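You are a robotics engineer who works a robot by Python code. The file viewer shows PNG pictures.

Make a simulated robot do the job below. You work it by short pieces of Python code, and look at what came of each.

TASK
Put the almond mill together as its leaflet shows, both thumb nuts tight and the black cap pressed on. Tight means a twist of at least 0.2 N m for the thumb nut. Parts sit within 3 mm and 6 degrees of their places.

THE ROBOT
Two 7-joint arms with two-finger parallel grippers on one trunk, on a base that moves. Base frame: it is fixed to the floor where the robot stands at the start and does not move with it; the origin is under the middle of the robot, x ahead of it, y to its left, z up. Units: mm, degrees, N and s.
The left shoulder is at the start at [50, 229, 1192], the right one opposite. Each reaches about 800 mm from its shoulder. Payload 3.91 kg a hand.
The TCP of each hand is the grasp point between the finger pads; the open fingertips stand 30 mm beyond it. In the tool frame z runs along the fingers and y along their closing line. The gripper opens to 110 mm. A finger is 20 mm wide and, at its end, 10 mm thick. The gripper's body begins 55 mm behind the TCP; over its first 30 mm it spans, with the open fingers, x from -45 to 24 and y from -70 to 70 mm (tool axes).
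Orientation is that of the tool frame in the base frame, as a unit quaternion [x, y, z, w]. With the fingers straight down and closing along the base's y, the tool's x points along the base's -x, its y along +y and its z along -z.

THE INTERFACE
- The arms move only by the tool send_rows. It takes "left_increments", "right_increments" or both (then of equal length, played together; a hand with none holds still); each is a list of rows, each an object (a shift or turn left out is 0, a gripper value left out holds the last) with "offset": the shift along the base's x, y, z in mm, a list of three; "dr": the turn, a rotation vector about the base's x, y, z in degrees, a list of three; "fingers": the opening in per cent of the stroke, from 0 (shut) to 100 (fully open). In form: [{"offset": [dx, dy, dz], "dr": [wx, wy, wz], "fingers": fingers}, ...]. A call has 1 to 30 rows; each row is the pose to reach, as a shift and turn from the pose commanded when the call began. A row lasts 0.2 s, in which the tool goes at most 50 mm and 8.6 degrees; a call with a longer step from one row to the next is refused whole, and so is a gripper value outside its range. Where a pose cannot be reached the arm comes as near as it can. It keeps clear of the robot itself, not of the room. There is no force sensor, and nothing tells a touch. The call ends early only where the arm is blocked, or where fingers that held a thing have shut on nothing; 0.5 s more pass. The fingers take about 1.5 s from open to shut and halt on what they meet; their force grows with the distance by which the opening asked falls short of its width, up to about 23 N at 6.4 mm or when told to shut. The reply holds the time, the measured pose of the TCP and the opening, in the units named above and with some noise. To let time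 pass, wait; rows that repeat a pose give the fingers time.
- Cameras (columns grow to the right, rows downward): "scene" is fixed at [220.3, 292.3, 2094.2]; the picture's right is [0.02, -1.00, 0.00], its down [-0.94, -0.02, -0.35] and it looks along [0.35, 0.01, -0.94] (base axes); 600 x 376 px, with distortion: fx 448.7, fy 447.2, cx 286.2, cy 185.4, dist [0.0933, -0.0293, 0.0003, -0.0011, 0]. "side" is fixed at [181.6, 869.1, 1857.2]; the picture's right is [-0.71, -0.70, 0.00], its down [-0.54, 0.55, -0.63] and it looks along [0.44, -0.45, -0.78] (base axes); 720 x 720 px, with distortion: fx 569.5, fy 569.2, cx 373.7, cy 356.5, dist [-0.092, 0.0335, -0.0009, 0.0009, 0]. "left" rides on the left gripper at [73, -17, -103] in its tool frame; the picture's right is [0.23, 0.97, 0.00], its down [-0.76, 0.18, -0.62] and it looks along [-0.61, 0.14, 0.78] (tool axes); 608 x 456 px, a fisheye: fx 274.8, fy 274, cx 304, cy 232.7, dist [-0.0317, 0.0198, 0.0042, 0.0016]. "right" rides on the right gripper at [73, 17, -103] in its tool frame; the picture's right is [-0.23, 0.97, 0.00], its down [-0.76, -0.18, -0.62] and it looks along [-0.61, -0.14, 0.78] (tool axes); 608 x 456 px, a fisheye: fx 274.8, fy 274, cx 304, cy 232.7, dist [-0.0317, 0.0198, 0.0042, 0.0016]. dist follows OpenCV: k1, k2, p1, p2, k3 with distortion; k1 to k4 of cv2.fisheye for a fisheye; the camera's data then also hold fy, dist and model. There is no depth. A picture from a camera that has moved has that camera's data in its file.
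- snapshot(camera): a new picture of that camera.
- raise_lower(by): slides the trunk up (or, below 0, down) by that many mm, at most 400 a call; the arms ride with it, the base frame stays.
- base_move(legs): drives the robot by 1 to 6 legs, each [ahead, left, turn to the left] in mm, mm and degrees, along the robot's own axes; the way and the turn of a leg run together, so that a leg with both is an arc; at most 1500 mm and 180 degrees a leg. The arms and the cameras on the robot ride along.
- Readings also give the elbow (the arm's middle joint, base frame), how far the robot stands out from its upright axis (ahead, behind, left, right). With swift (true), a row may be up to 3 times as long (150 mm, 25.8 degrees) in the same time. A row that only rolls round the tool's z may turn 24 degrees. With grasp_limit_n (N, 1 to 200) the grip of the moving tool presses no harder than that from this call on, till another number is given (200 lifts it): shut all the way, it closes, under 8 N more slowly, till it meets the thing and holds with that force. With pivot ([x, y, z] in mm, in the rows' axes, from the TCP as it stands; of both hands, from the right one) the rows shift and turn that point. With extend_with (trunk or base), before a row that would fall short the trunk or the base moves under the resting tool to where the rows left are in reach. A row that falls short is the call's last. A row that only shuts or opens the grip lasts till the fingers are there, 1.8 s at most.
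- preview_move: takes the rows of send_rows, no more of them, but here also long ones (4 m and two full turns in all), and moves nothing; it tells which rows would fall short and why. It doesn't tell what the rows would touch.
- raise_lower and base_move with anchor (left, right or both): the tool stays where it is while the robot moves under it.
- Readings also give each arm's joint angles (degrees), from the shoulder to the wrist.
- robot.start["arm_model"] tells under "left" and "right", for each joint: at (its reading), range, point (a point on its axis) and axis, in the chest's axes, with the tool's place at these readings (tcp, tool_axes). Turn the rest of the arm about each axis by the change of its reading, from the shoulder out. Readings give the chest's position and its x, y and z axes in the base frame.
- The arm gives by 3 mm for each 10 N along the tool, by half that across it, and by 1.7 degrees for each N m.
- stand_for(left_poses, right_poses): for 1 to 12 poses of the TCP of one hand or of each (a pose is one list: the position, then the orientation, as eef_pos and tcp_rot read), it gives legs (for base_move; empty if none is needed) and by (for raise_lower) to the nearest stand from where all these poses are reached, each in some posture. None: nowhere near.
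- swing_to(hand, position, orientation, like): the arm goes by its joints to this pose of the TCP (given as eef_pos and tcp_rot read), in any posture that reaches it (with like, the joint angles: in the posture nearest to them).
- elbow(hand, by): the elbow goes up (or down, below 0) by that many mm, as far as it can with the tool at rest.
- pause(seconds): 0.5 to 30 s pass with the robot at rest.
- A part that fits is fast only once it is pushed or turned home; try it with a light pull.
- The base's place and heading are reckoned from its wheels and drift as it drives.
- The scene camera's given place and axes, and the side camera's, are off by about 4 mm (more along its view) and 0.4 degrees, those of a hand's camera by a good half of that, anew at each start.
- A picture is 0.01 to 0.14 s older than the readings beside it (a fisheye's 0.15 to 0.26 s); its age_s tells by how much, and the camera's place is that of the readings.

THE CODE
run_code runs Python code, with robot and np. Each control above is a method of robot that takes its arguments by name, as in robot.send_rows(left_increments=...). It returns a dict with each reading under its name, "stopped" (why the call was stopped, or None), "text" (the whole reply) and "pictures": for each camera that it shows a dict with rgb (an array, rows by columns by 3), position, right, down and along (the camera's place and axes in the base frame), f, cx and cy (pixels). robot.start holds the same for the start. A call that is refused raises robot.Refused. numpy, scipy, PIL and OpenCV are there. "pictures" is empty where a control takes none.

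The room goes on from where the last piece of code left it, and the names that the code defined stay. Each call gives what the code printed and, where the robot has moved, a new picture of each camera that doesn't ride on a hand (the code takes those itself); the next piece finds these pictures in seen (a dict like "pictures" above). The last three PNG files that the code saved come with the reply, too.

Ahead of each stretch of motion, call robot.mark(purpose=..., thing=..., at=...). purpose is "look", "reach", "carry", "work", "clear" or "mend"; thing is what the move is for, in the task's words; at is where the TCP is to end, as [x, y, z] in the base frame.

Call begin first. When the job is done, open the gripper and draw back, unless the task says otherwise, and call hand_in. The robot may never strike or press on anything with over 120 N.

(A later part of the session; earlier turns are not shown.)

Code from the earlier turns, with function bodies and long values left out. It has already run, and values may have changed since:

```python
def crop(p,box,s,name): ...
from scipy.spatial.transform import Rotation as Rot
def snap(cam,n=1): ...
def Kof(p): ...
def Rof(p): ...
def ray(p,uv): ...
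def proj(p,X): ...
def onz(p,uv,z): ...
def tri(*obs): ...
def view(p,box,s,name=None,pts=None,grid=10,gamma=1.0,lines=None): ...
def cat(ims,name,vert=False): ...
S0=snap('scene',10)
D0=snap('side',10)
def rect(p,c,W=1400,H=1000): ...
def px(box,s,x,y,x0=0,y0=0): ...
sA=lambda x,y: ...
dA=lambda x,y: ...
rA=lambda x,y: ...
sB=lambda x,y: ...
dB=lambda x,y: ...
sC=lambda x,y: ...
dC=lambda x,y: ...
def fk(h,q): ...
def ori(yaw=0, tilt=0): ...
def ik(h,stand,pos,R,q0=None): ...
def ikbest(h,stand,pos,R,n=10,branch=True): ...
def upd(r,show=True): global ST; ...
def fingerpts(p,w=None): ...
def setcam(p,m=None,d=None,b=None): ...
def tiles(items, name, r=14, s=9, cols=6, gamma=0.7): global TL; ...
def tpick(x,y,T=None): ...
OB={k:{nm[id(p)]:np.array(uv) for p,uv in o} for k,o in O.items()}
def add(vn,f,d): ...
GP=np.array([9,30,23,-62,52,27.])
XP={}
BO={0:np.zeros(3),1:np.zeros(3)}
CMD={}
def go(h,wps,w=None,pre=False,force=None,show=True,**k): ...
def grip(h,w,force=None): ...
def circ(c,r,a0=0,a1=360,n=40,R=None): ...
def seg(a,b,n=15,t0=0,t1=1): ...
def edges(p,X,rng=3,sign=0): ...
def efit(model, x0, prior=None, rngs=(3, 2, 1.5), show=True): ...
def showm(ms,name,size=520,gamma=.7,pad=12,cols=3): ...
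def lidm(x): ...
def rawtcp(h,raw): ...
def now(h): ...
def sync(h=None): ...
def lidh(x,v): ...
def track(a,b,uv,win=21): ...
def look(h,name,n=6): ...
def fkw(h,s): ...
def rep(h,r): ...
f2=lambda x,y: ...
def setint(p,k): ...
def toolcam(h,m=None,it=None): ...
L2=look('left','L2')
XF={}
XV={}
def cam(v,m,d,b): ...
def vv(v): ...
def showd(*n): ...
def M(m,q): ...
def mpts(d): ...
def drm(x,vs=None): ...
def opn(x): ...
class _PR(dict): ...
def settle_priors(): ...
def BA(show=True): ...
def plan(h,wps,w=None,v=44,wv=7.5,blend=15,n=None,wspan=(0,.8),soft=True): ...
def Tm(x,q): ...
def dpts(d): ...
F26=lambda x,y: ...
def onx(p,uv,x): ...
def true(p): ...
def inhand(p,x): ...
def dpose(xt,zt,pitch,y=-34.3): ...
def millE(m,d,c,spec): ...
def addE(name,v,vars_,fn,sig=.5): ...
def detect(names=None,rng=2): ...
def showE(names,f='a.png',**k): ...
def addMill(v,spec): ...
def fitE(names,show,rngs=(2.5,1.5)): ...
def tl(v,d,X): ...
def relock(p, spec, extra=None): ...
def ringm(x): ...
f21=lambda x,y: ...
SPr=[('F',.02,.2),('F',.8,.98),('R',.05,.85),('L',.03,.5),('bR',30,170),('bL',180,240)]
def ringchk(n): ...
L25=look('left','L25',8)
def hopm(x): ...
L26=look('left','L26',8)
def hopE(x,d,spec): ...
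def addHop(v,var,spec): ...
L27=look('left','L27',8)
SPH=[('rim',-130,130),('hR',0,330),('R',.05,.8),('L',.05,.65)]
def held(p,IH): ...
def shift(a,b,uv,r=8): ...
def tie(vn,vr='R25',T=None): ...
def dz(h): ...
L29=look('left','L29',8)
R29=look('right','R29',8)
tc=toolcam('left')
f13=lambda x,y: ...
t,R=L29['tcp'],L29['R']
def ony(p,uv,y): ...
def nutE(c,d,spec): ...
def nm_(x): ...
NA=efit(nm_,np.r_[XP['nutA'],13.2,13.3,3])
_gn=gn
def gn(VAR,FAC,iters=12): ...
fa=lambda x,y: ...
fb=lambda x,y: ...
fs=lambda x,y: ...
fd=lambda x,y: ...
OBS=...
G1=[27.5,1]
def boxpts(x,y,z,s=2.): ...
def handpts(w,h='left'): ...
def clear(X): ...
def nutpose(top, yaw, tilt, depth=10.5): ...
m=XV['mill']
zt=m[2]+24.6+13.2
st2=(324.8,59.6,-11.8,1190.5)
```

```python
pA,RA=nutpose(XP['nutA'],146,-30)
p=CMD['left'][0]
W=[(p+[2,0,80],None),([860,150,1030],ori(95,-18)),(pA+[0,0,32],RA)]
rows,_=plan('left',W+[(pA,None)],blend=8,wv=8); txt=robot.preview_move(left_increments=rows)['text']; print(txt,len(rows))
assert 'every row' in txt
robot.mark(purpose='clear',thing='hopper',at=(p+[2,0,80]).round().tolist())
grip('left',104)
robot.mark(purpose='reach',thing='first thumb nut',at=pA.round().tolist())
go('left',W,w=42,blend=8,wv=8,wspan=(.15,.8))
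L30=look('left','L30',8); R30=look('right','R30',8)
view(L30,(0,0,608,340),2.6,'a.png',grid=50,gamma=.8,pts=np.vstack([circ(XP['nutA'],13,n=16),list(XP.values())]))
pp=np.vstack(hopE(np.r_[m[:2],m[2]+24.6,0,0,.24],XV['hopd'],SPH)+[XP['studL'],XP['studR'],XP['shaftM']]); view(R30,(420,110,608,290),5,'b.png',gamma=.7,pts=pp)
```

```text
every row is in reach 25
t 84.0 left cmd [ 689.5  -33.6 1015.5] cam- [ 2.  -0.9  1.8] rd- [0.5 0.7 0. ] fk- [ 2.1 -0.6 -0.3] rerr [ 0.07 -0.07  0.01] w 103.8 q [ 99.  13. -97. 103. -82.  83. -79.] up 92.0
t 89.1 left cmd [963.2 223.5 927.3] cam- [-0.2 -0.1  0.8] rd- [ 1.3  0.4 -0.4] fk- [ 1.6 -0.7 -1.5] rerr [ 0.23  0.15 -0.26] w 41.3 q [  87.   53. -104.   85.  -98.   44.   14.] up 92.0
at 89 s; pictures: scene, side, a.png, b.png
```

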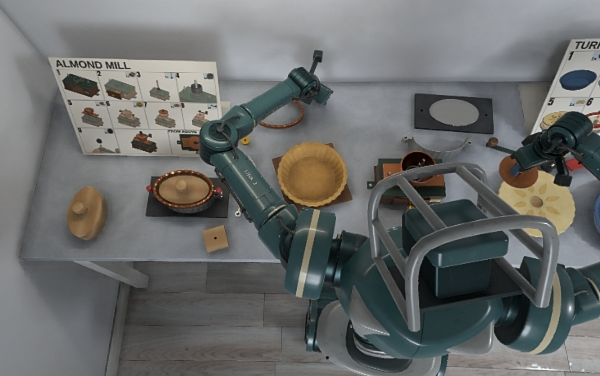

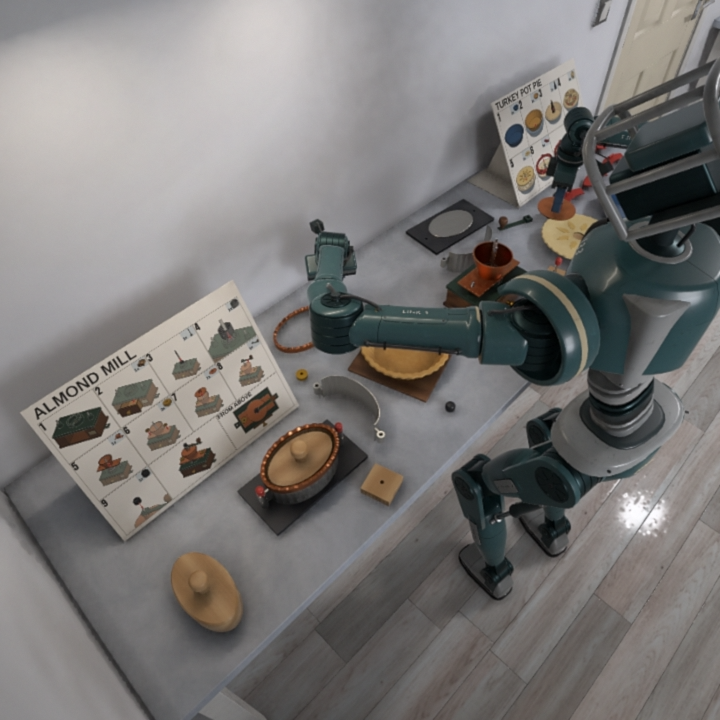

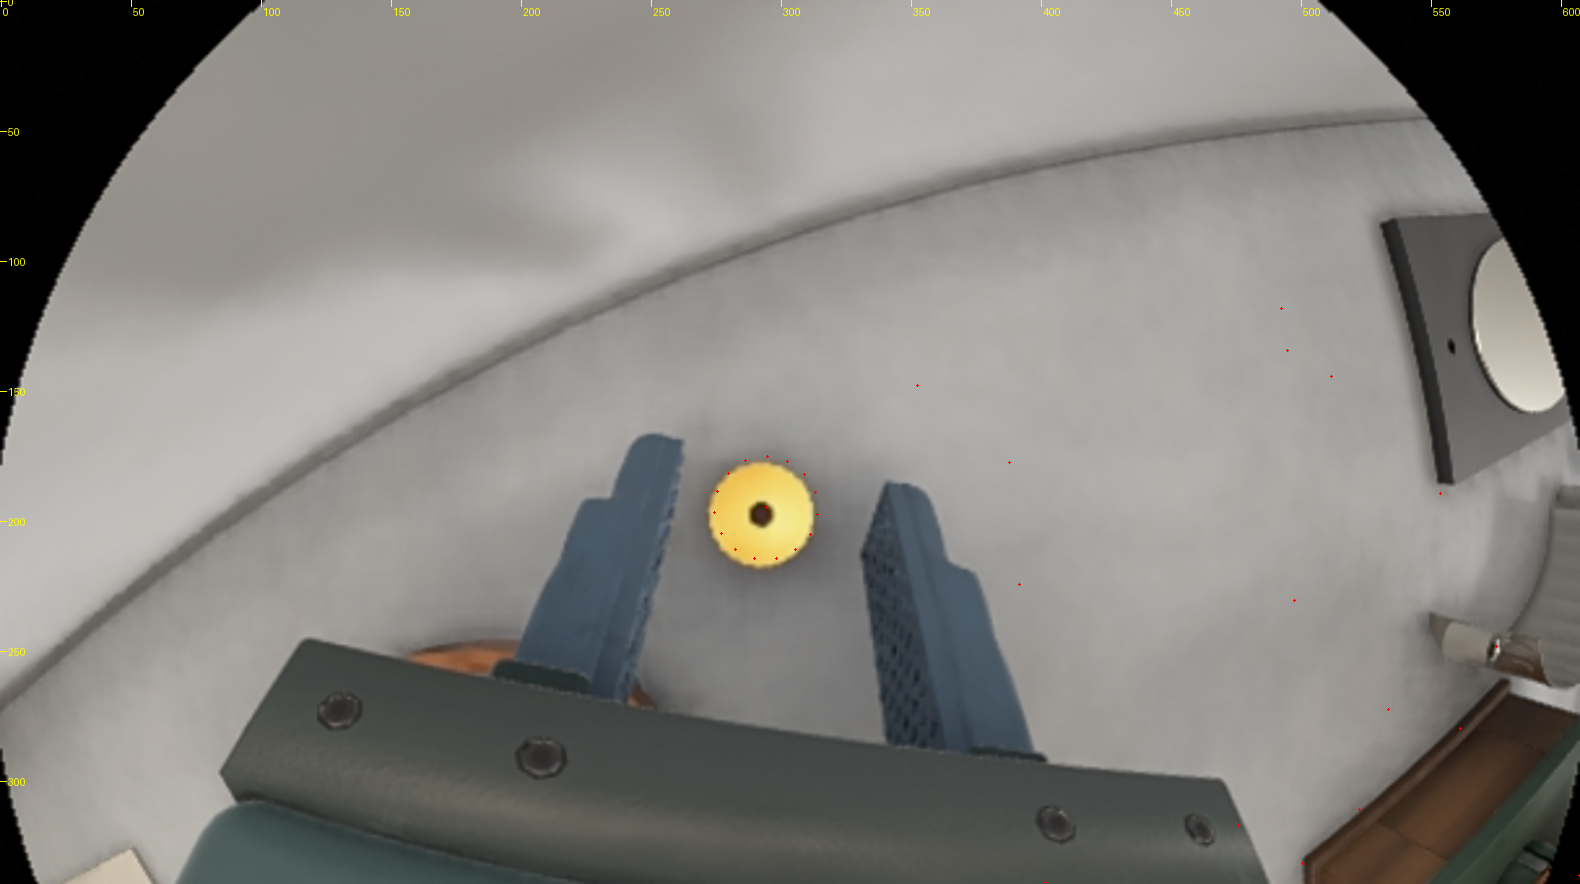

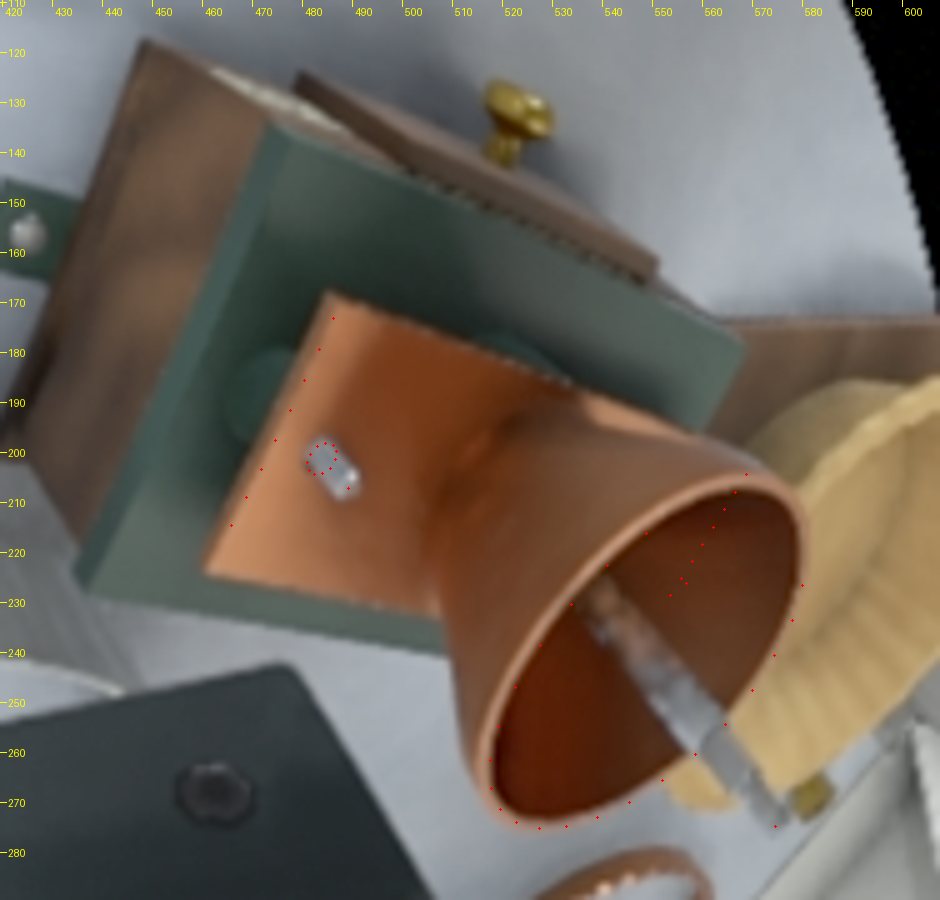

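```python
c=efit(lambda x:[(L30,circ([x[0],x[1],XP['nutA'][2]],x[2],0,350,36))],np.r_[onz(L30,F26(761,514),XP['nutA'][2])[:2],13])
OB['nutA']['L30']=proj(L30,[c[0],c[1],XP['nutA'][2]])
add('L30',F26,{'eye2':(1496,648)})
tie('R30'); XV['hopD']=np.r_[m[:2],m[2]+24,0,0,.24]; addHop('R30','hopD',[('B',.03,.3),('rim',110,400)]); XF['hopD']=[(['hopD','mill'],lambda x,m:np.r_[x[3:5]/.1,(x[:2]-m[:2])/.5,(x[5]-m[3])/.4])]
fitE(['hopR30'],['nutA','hopD','mill']); showd('L30')
e=true(L30)[0]-CMD['left'][0]; e[2]=0
cn=onz(L30,OB['nutA']['L30'],XP['nutA'][2]); pA,RA=nutpose(cn-e*.8,146,-30)
go('left',[(pA,None)],w=35,v=22,soft=False)
grip('left',0)
L31=look('left','L31',10); view(L31,(235,140,365,270),6,'a.png',gamma=1,pts=circ(XP['nutA'],13,n=16))
```

```text
[971.67 218.64  13.06] +- [0.07 0.07 0.05] med px 0.09 n [36]
tie 10 [-0.07 -0.06] [0.07 0.07]
chi2 775 dof 2165 left [ 0.52  2.83  0.61 -0.12  0.12  0.13] right [ 2.13 -0.26 -2.9   0.1  -0.09 -0.12] {0: array([ 2.66, -0.43, -0.  ]), 1: array([0.33, 0.2 , 0.02]), 2: array([-0., -0., -0.])}
nutA [972.36 217.41 873.39] +- [0.4 0.4 0.7] {}
mill [689.36 -33.86 925.09   0.25] +- [0.3 0.3 0.6 0. ] {}
milld [54.06 57.85 87.96 65.96 35.18  0.44] +- [0.1 0.1 0.1 0.1 0.4 0.3] {}
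hopD [689.72 -33.43 947.76  -0.07   0.01   0.35] +- [0.4 0.5 0.7 0.1 0.1 0.3] {}
  L30 d [ 0.45 -0.96 -0.23 -0.   -0.01 -0.03] true-cmd [ 0.99 -0.79 -0.  ] [ 0.23  0.14 -0.29]
t 90.2 left cmd [961.8 224.7 895.2] cam- [-0.7 -0.4  1.8] rd- [ 0.9 -0.1 -0.6] fk- [ 0.7 -0.9 -1.6] rerr [ 0.23 -0.01  0.2 ] w 35.3 q [  85.   52. -106.   84.  -99.   40.   15.] up 92.0
t 90.7 left cmd [961.8 224.7 895.2] cam- [-0.5 -0.1  1.6] rd- [-0.   1.4 -0.1] fk- [ 1.4 -0.9 -0.6] rerr [ 0.27 -0.06  0.12] w 24.6 q [  85.   52. -106.   84.  -99.   40.   16.] up 92.0
at 91 s; pictures: scene, side, a.png
```

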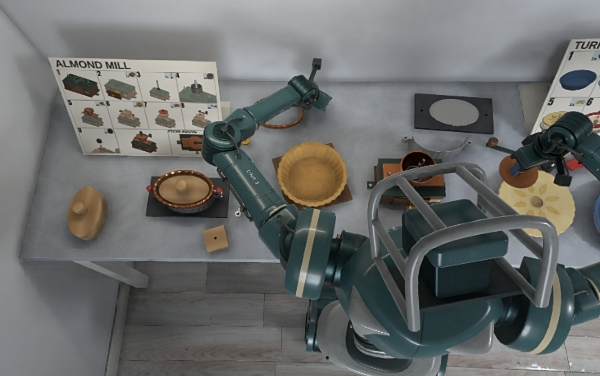

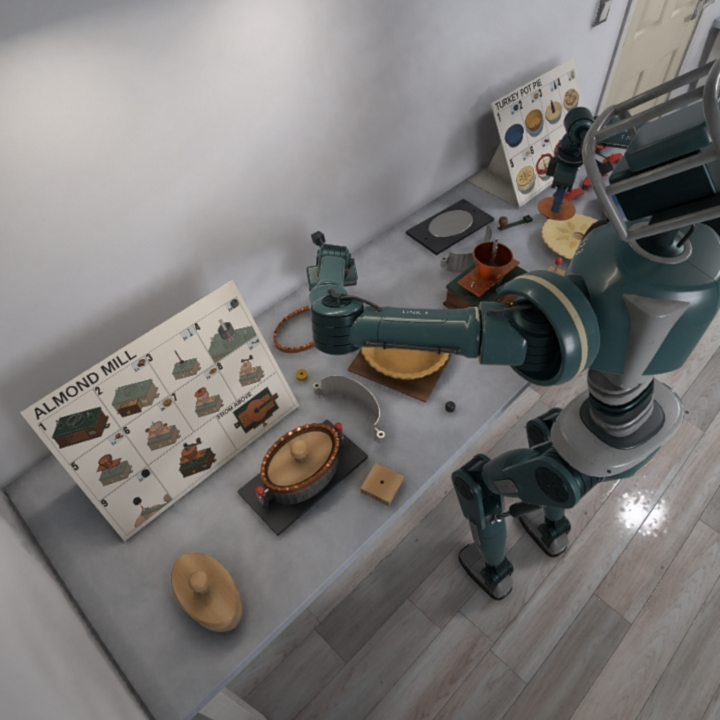

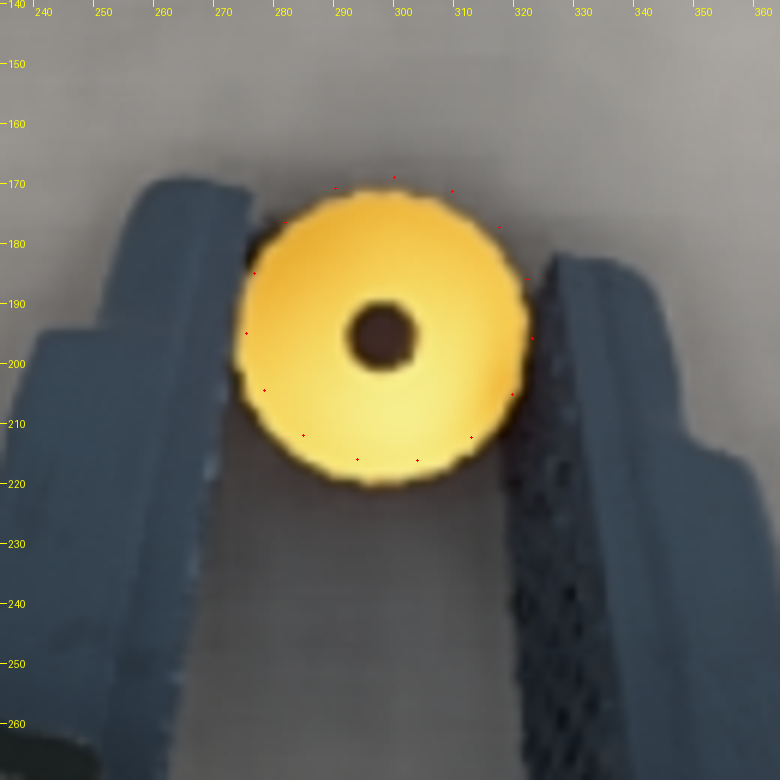

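```python
def nutfit(p,c0,sz=.3,arcs=((0,350),)):
    return efit(lambda x:[(p,circ(x,13.06,a,b,int((b-a)/8))) for a,b in arcs],c0,[3,3,sz],rngs=(4,2,1.5))
c=nutfit(L31,XP['nutA']+[-1,1,0],3); L31['d']=np.zeros(6); t,R=true(L31); NI=R.inv().apply(c-t); print('nut in tool',NI,'planned',RA.inv().apply(cn-e*.8-pA))
def hp(top,yaw,tilt): R=ori(yaw,tilt); return np.array(top,float)-R.apply(NI),R
sL=XP['studL'].copy(); H26=handpts(25); H33=handpts(33)
def clr(pose,H): return round(float(clear(pose[0]+pose[1].apply(H))),1)
for z in(978,973,968,962): print(z,[clr(hp([sL[0],sL[1],z],90+a,-30),H26) for a in(-55,-50,-45,-40,0,40,45,50,55)],[clr(hp([sL[0],sL[1],z],90+a,-30),H33) for a in(-55,-50,-45,45,50,55)])
p=CMD['left'][0]
W=[(p+[-5,0,60],None),hp([800,130,1000],136,-30),hp([sL[0]-3,sL[1]+30,995],130,-30),hp([sL[0],sL[1],977],130,-30)]
rows,_=plan('left',W,blend=6); txt=robot.preview_move(left_increments=rows)['text']; print(txt,len(rows))
cl=[clr((p+r['offset'],Rot.from_rotvec(r['dr'],degrees=True)*CMD['left'][1]),H26) for r in rows[-8:]]; print(cl)
assert 'every row' in txt and min(cl)>3
robot.mark(purpose='carry',thing='first thumb nut onto the left stud',at=W[-1][0].round().tolist())
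go('left',W,blend=6)
L32=look('left','L32',10); view(L32,(100,0,520,320),3.5,'a.png',gamma=.7,pts=np.vstack([list(XP.values())]))
```

```text
[971.27 218.75 874.66] +- [0.06 0.06 0.42] med px 0.11 n [43]
nut in tool [-0.444  0.123 24.272] planned [-0.853  0.    24.657]
978 [2.2, 4.3, 5.4, 6.4, 17.6, 6.6, 5.6, 4.6, 2.5] [0.4, 2.2, 3.4, 3.7, 2.4, 0.5]
973 [3.2, 5.1, 7.2, 8.4, 19.6, 8.7, 7.4, 5.4, 3.5] [1.2, 3.5, 5.4, 5.7, 3.8, 1.6]
968 [5.3, 7.2, 9.2, 10.5, 21.7, 10.7, 9.5, 7.5, 5.6] [3.3, 5.6, 7.5, 7.7, 5.9, 3.6]
962 [7.7, 9.6, 11.6, 12.9, 24.1, 13.1, 11.9, 9.9, 8.0] [5.7, 8.0, 9.8, 10.0, 8.3, 6.1]
every row is in reach 14
[117.6, 82.3, 49.5, 26.6, 13.1, 8.0, 7.1, 7.0]
t 93.6 left cmd [681.6  41.2 998.2] cam- [0.9 0.7 3. ] rd- [0.1 0.9 0.1] fk- [ 1.6 -0.3  1.1] rerr [0.02 0.14 0.22] w 24.5 q [  96.   39. -102.  138. -121.   67.   68.] up 92.0
at 94 s; pictures: scene, side, a.png
```

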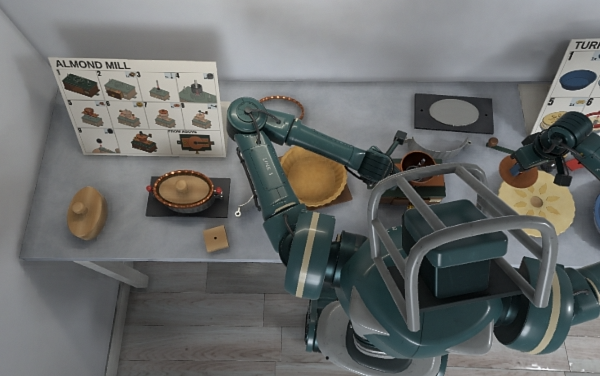

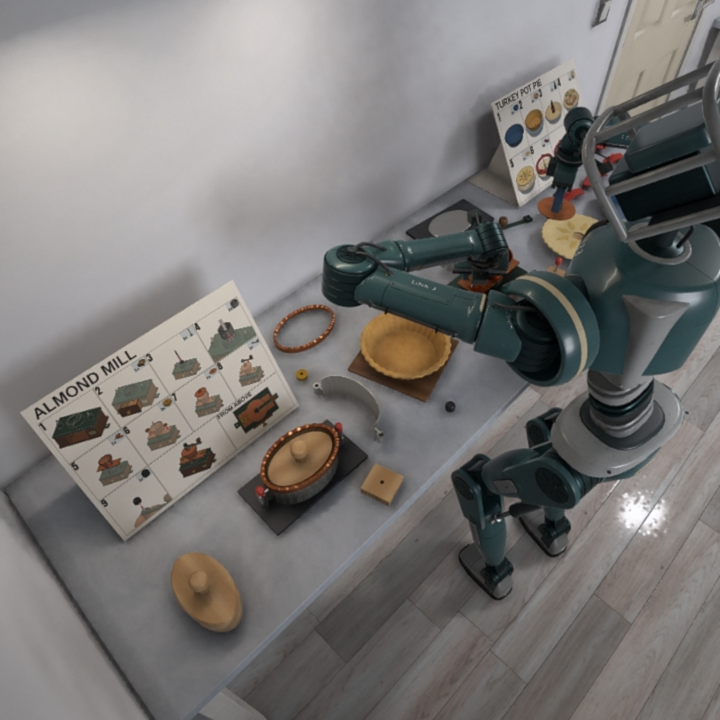

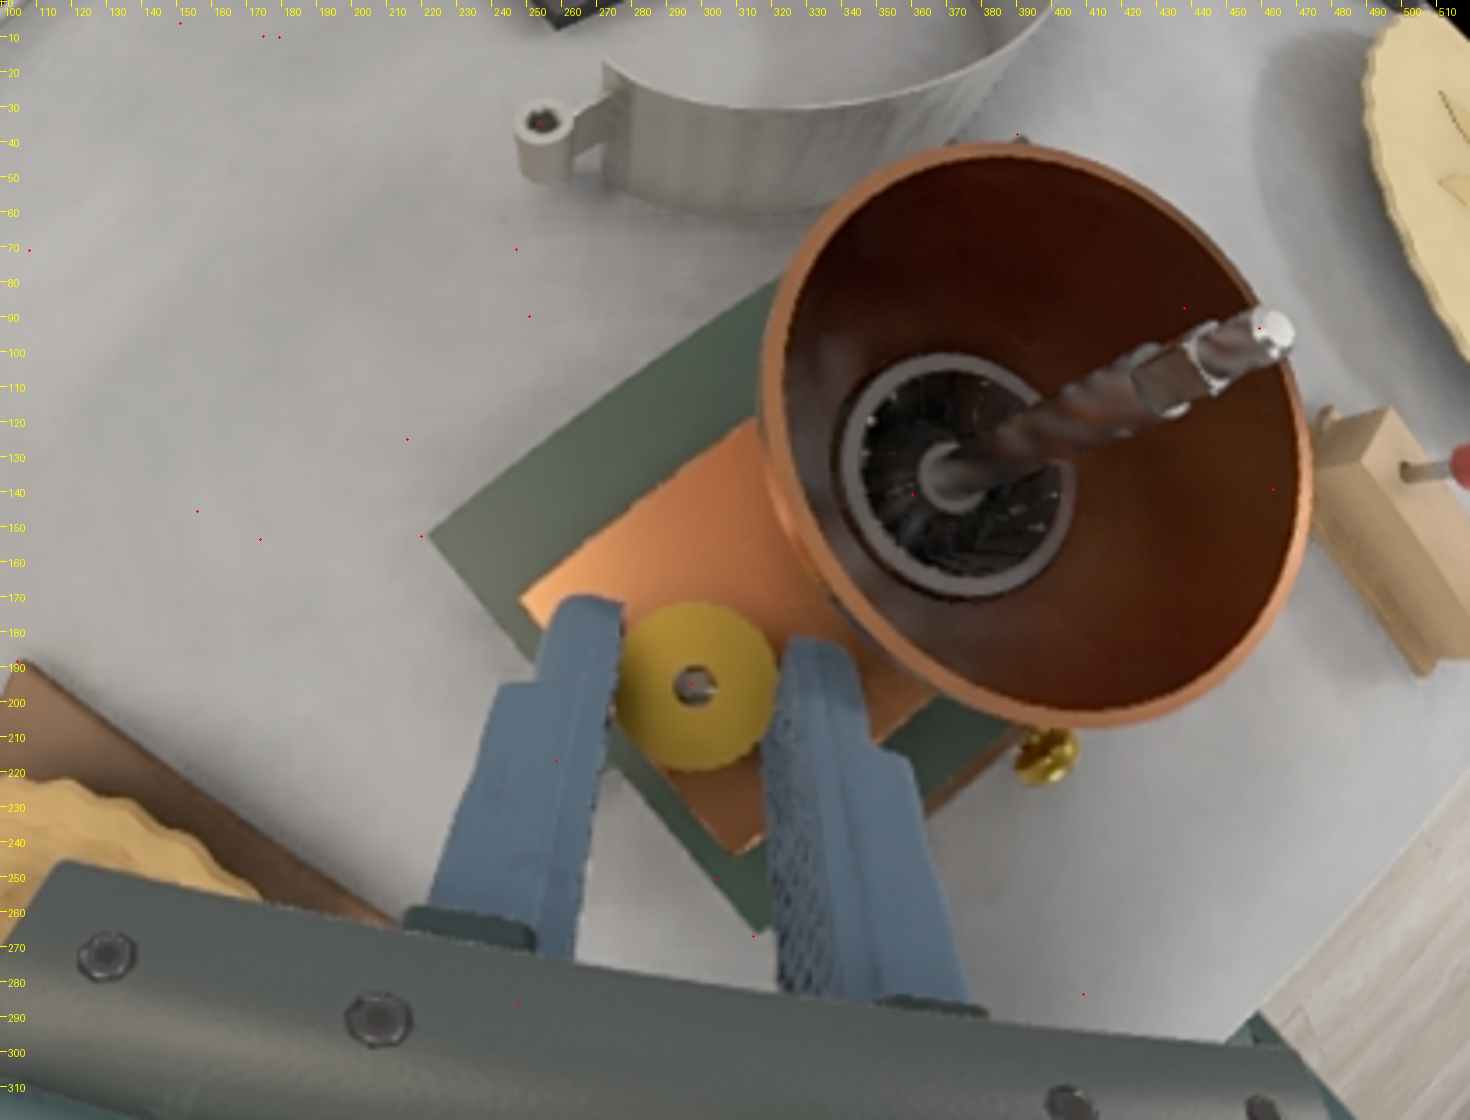

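```python
f32=lambda x,y:px((100,0),3.5,x,y)
add('L32',f32,{'eye2':(541,121),'top BL':(428,536),'top FL':(761,935),'shaftN':(1272,329)})
add('R30',lambda x,y:px((420,110),5,x,y),{'shaftN':(779,822)})
BA(False)
addMill('L32',[('B',.45,.97),('L',.62,.97),('L',.03,.4)])
addHop('L32','hopD',[('rim',0,350),('B',.62,.97),('L',.03,.25)])
fitE(['millL32','hopL32'],['hopD','stud','shaftN','mill']); showd('L32')
t,R=true(L32); c=nutfit(L32,t+R.apply(NI)); print(t+R.apply(NI))
view(L32,(280,178,316,214),20,'a.png',pts=np.vstack([circ(XP['studL'],2.2,n=12),c]))
```

```text
chi2 786 dof 2184 left [ 0.51  2.81  0.5  -0.12  0.13  0.14] right [ 2.11 -0.26 -3.03  0.1  -0.08 -0.13] {0: array([ 2.62, -0.8 ,  0.02]), 1: array([ 0.21, -0.12,  0.04]), 2: array([-0.,  0., -0.])}
chi2 809 dof 2253 left [ 0.54  2.8   0.57 -0.12  0.12  0.13] right [ 2.14 -0.25 -2.96  0.1  -0.08 -0.12] {0: array([ 2.59, -0.7 ,  0.01]), 1: array([ 0.23, -0.  ,  0.03]), 2: array([-0., -0., -0.])}
studL [688.98  31.94 960.36] +- [0.3 0.3 0.7] {'L2': 0.9}
studR [689.54 -99.98 960.36] +- [0.3 0.3 0.7] {'L1': 1.0, 'L2': 0.7, 'L13': 0.8}
shaftN [ 689.09  -34.36 1046.45] +- [0.4 0.5 0.6] {}
mill [689.26 -34.01 925.19   0.26] +- [0.3 0.3 0.6 0. ] {}
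milld [54.05 57.85 87.94 65.95 35.17  0.43] +- [0.1 0.1 0.1 0.1 0.4 0.3] {}
hopD [689.57 -33.1  947.6   -0.04  -0.01   0.36] +- [0.3 0.3 0.6 0.1 0.1 0.1] {}
  L32 d [ 0.44  0.62 -0.28 -0.01  0.   -0.02] true-cmd [0.93 1.43 1.25] [0.01 0.14 0.2 ]
[690.1   33.56 977.47] +- [0.08 0.07 0.46] med px 0.14 n [39]
[690.001  33.568 978.23 ]
at 94 s; pictures: a.png
```

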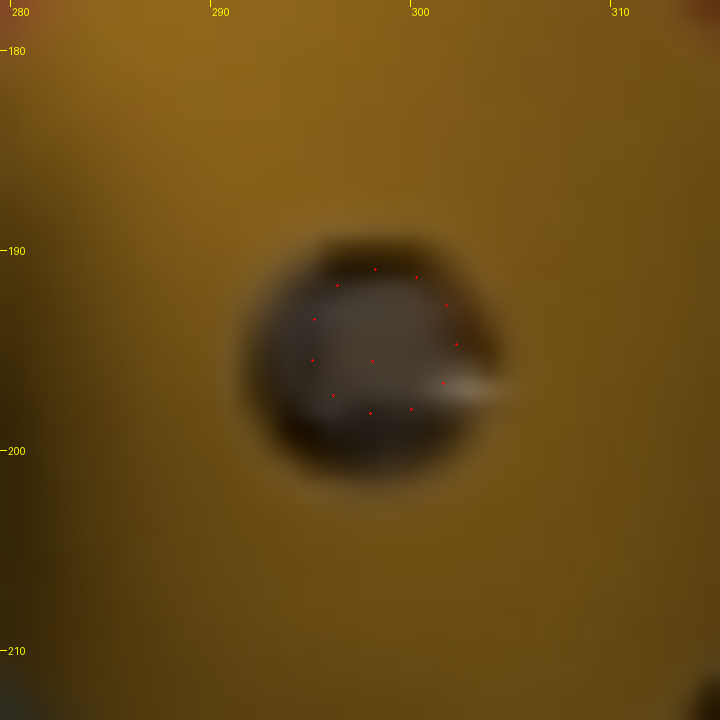

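```python
p=CMD['left'][0]+[-1.05,-1.6,-3.3]
go('left',[(p,None)],v=6)
def gmask(p,X):
    # True where a point is hidden by the hand, the nut or the hopper's bowl, or is out of the picture
    t,R=(true(p) if 'd' in p else (p['tcp'],p['R'])); w=p['w']; s=np.linspace(.02,.985,160)[None,:,None]
    Q=p['position']+(X[:,None]-p['position'])*s; q=R.inv().apply((Q-t).reshape(-1,3)).reshape(Q.shape); x,y,z=q[...,0],abs(q[...,1]),q[...,2]
    hid=((abs(x)<14)&(y>w/2-3)&(y<w/2+19)&(z<35)&(z>-60))|((x<26)&(x>-47)&(y<max(62,w/2+19))&(z<-53)&(z>-110))
    m=XV['hopD']; r=np.hypot(Q[...,0]-m[0],Q[...,1]-m[1]); zz=Q[...,2]-m[2]
    bowl=(zz>0)&(zz<57)&(r<np.interp(zz,[14,52],[32,49]))&(X[:,None,2]<m[2]+40)
    sh=(r<7)&(zz>0)&(zz<102)
    nut=False
    for k in('studL','studR'): nut=nut|((np.hypot(Q[...,0]-XP[k][0],Q[...,1]-XP[k][1])<15.5)&(zz>2)&(zz<32))
    uv=proj(p,X); out=(uv[:,1]<5)|(np.hypot(uv[:,0]-304,uv[:,1]-232)>298)
    return (hid|bowl|sh|nut).any(1)|out
def vis(p,Xs):
    o=[]
    for X in Xs:
        ok=~gmask(p,X); i=0
        while i<len(X):
            j=i
            while j<len(X) and ok[j]: j+=1
            if j-i>=3: o.append(X[i:j])
            i=j+1
    return o
def lock(p,show=None,rim=True):
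    m=XV['mill']; T=mpts(XV['milld']); h=XV['hopD']; d=XV['hopd']; c=p['position']; Xs=[]
    for (a,b),nrm in zip((('top FR','top FL'),('top BR','top BL'),('top FL','top BL'),('top FR','top BR')),((-1,0,0),(1,0,0),(0,1,0),(0,-1,0))):
        if (c-M(m,T[a]))@nrm<8: Xs.append(M(m,seg(T[a],T[b],30,.03,.97)))
    for a,b,nrm in(((-1,-1),(-1,1),(-1,0,0)),((1,-1),(1,1),(1,0,0)),((-1,1),(1,1),(0,1,0)),((-1,-1),(1,-1),(0,-1,0))):
        X=Tm(h,seg((a[0]*d[4],a[1]*d[5],0),(b[0]*d[4],b[1]*d[5],0),24,.04,.96))
        if (c-X[0])@nrm<0: Xs.append(X)
    if rim: Xs.append(Tm(h,circ((0,0,d[1]),d[0],0,354,45)))
    Xs=vis(p,Xs)
    mod=lambda dd:(lambda q:[(q,X) for X in Xs])(setcam({k:p[k] for k in p},d=dd,b=BO[p['stand']]))
    p['d']=efit(mod,np.zeros(6),[1,1,1,.06,.06,.06],rngs=(3.5,2,1.2)); setcam(p,b=BO[p['stand']]); t,R=true(p)
    print('  true-cmd',(t-p['cmd'][0]).round(2),(R*p['cmd'][1].inv()).as_rotvec(degrees=True).round(2)); p['Xs']=Xs
    return p
def nutlook(n,stud='studL',fit=True):
    p=lock(look('left',n,8)); t,R=true(p); c0=t+R.apply(NI); print('  nut by hand',c0.round(2),'rel stud',(c0-XP[stud]).round(2))
    c=nutfit(p,c0,3) if fit else c0
    u=proj(p,c).astype(int)
    cat([view(p,(150,20,480,300),2.6,gamma=.7,pts=np.vstack(p['Xs']),grid=50),view(p,(u[0]-32,u[1]-32,u[0]+33,u[1]+33),11,gamma=.8,pts=circ(XP[stud],2.2,n=9))],'a.png'); return p,c
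L33,c=nutlook('L33')
```

```text
t 94.7 left cmd [680.6  39.6 994.9] cam- [-1.2  0.7  1.7] rd- [1.1 1.2 0.5] fk- [1.4 0.2 1.2] rerr [0.02 0.16 0.16] w 24.8 q [  96.   39. -103.  138. -122.   67.   68.] up 92.0
[ 1.43 -0.45  0.43 -0.06  0.01  0.07] +- [0.08 0.05 0.11 0.05 0.05 0.06] med px 0.1 n [15, 11, 6, 6, 8, 31, 10]
  true-cmd [1.39 0.52 1.52] [-0.04  0.16  0.22]
  nut by hand [689.41  31.05 975.2 ] rel stud [ 0.43 -0.9  14.84]
[689.49  31.08 974.09] +- [0.08 0.07 0.48] med px 0.12 n [37]
at 95 s; pictures: scene, side, a.png
```

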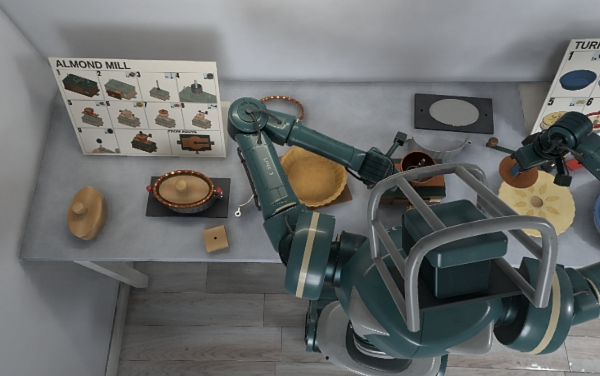

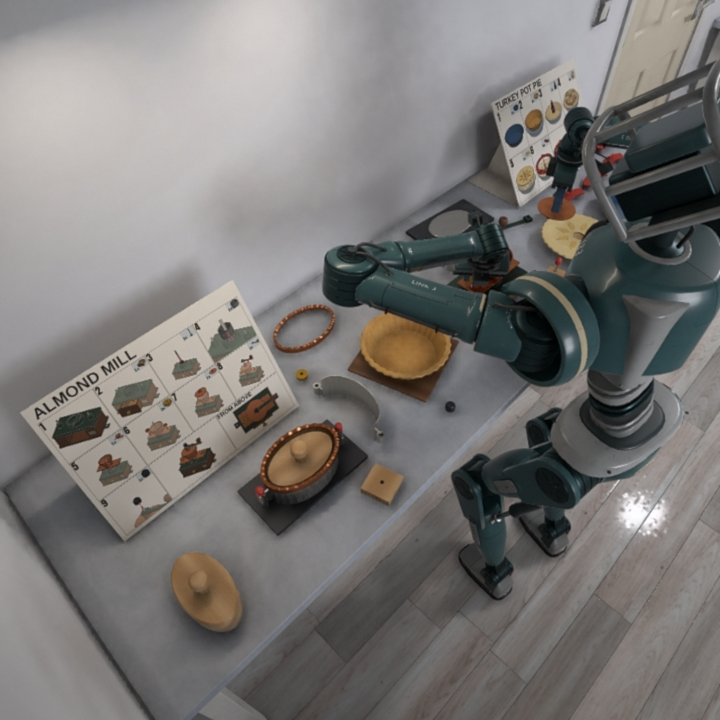

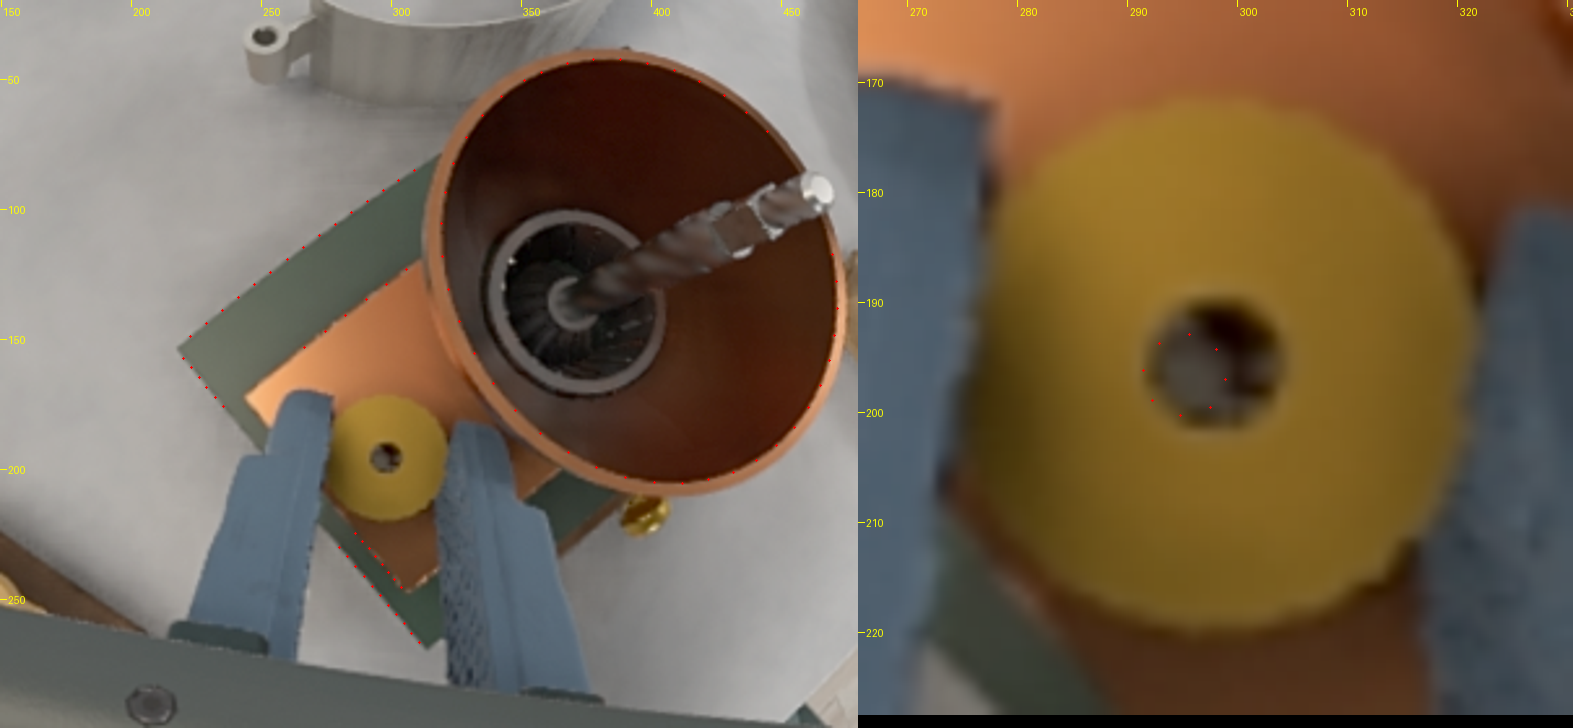

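```python
p=CMD['left'][0]+[-.45,.8,0]
go('left',[(p-[0,0,.5],None),(p-[0,0,6.5],None)],v=4,blend=.3)
L34,c=nutlook('L34')
```

```text
t 96.0 left cmd [680.1  40.4 988.4] cam- [-0.4  0.   1.5] rd- [ 0.2  1.5 -0.4] fk- [ 0.8 -0.3  1. ] rerr [0.06 0.23 0.18] w 24.8 q [  95.   39. -103.  138. -123.   67.   69.] up 92.0
[ 1.29 -0.59  0.88 -0.11 -0.    0.06] +- [0.08 0.05 0.1  0.05 0.05 0.06] med px 0.08 n [15, 10, 7, 7, 8, 31, 10]
  true-cmd [1.18 0.17 1.43] [-0.05  0.22  0.24]
  nut by hand [688.73  31.5  968.61] rel stud [-0.25 -0.44  8.25]
[688.8   31.53 967.6 ] +- [0.07 0.07 0.47] med px 0.17 n [40]
at 96 s; pictures: scene, side, a.png
```

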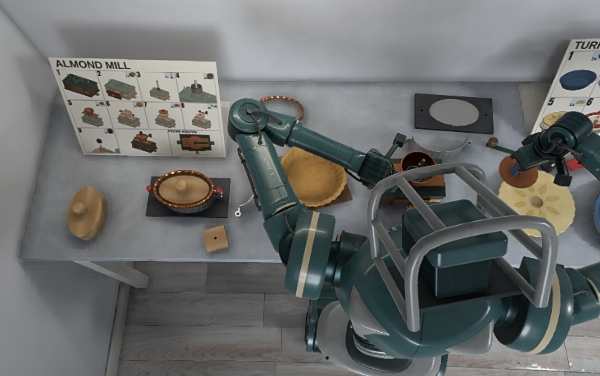

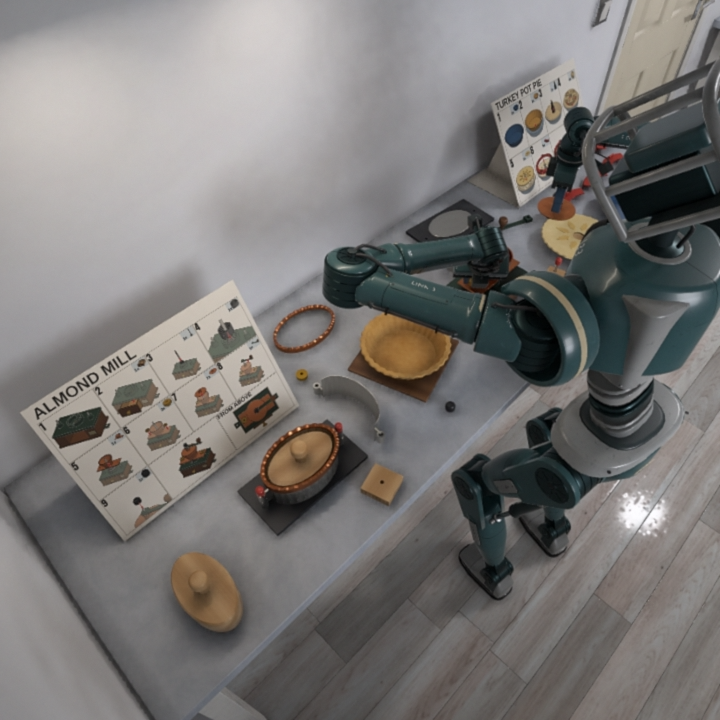

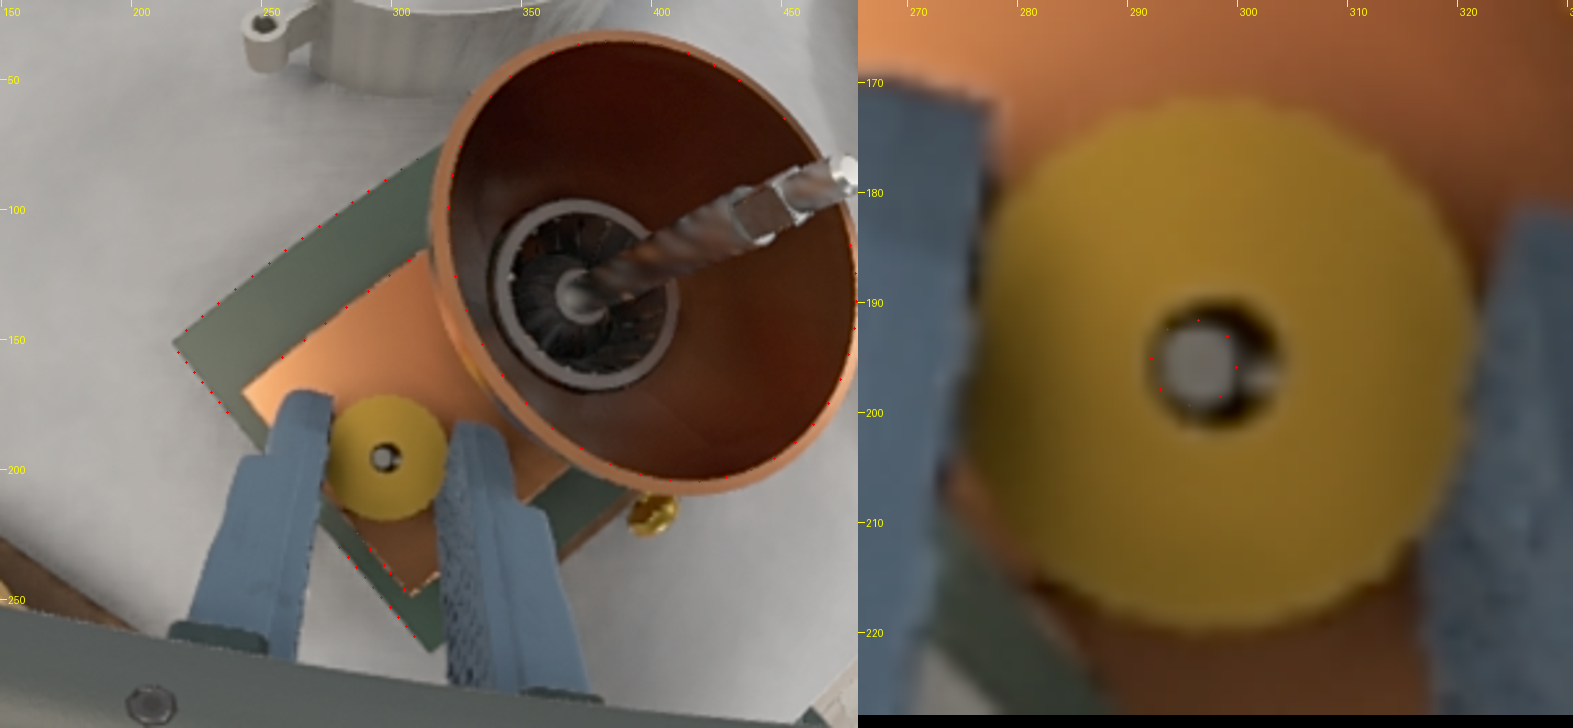

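```python
go('left',[(CMD['left'][0]+[.2,.35,-4.2],None)],v=5)
L35,c=nutlook('L35')
```

```text
t 97.1 left cmd [680.3  40.7 984.2] cam- [ 0.7 -0.2  3.9] rd- [0.5 0.2 3.4] fk- [ 1.1 -0.   3.5] rerr [-0.16 -0.15  0.21] w 24.8 q [  94.   39. -104.  138. -124.   67.   69.] up 92.0
[ 0.38  0.28  0.22 -0.02  0.11  0.04] +- [0.08 0.05 0.1  0.04 0.07 0.06] med px 0.1 n [15, 9, 6, 6, 8, 31, 10]
  true-cmd [0.98 0.25 3.85] [-0.18 -0.04  0.26]
  nut by hand [688.83  31.88 966.89] rel stud [-0.15 -0.07  6.52]
[688.83  31.94 965.65] +- [0.07 0.07 0.47] med px 0.17 n [40]
at 97 s; pictures: scene, side, a.png
```

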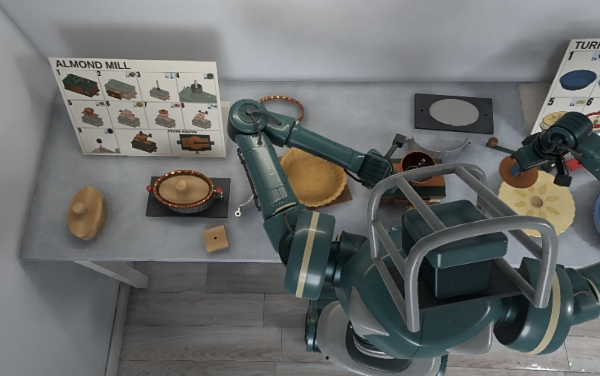

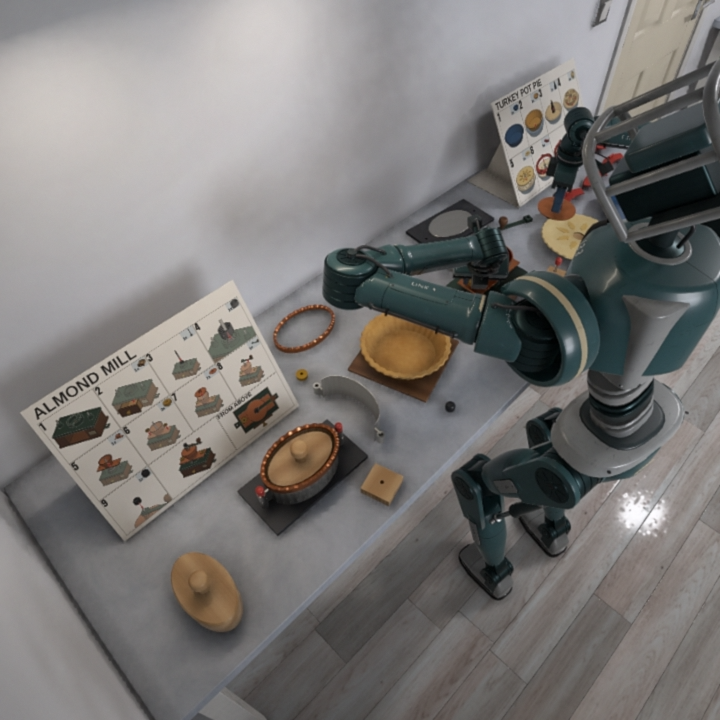

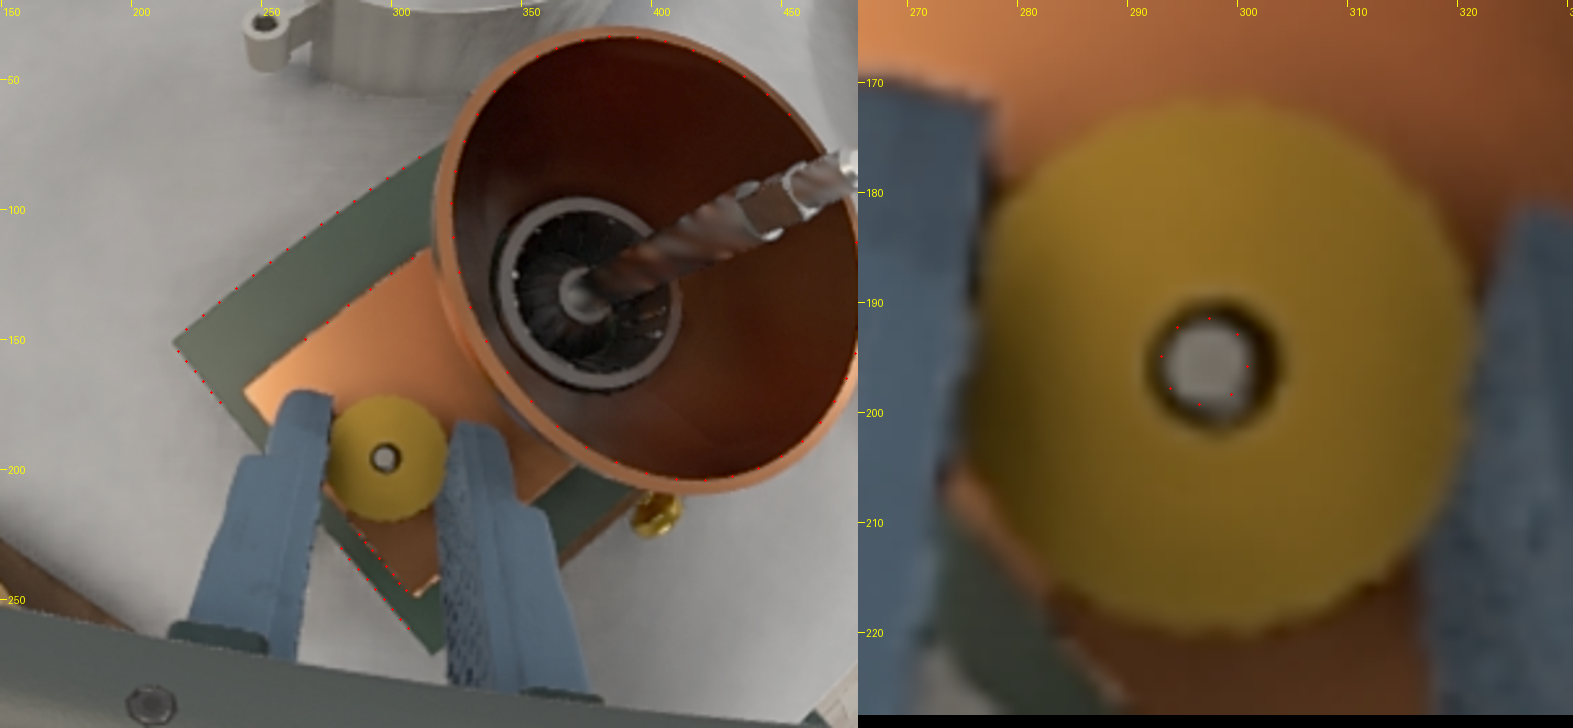

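```python
YAW=130.
def arc(top,yaw1,tilt,step=8.3,w=None,tail=(.6,.2,.02),pre=False):
    global YAW
    p0,R0_=CMD['left']; c0=p0+R0_.apply(NI); D=abs(yaw1-YAW)
    m_=max(0,int(np.ceil(D/step-.5-sum(tail)))); wt=np.array([.5]+[1]*m_+list(tail)); rows=[]
    for t in np.cumsum(wt)/wt.sum():
        p,R=hp(c0+(np.array(top)-c0)*t,YAW+(yaw1-YAW)*t,tilt)
        rows.append({'offset':(p-p0).round(3).tolist(),'dr':(R*R0_.inv()).as_rotvec(degrees=True).round(3).tolist()})
    txt=robot.preview_move(left_increments=rows)['text']
    if pre: print(txt); return
    assert 'every row' in txt,txt
    r=upd(robot.send_rows(left_increments=rows),False); CMD['left']=[p,R]; YAW=yaw1; rep('left',r); return r
ctop=lambda:CMD['left'][0]+CMD['left'][1].apply(NI)
print(ctop()); sL=XP['studL'].copy()
robot.mark(purpose='work',thing='first thumb nut turned tight',at=hp(ctop(),38,-30)[0].round().tolist())
arc([sL[0]-.6,sL[1]-.1,ctop()[2]+.3],38,-30)
L36,c=nutlook('L36')
```

```text
[687.796  31.662 963.   ]
t 100.0 left cmd [697.7  39.  984.5] cam- [ 0.6 -0.3  4.1] rd- [-0.4 -0.6  2.5] fk- [ 1.6 -0.3 -1.9] rerr [-0.02  0.23  0.21] w 24.8 q [ 90.  37. -98. 106. -64.  69. -68.] up 92.0
[0.64 0.61 0.43 0.22 0.02 0.91] +- [0.16 0.05 0.14 0.08 0.06 0.13] med px 0.14 n [9, 5, 7, 4, 6, 31, 10]
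  true-cmd [0.71 0.15 3.69] [0.19 0.26 1.12]
  nut by hand [689.13  31.89 967.  ] rel stud [ 0.15 -0.06  6.64]
[689.34  32.18 966.07] +- [0.07 0.08 0.47] med px 0.13 n [40]
at 100 s; pictures: scene, side, a.png
```

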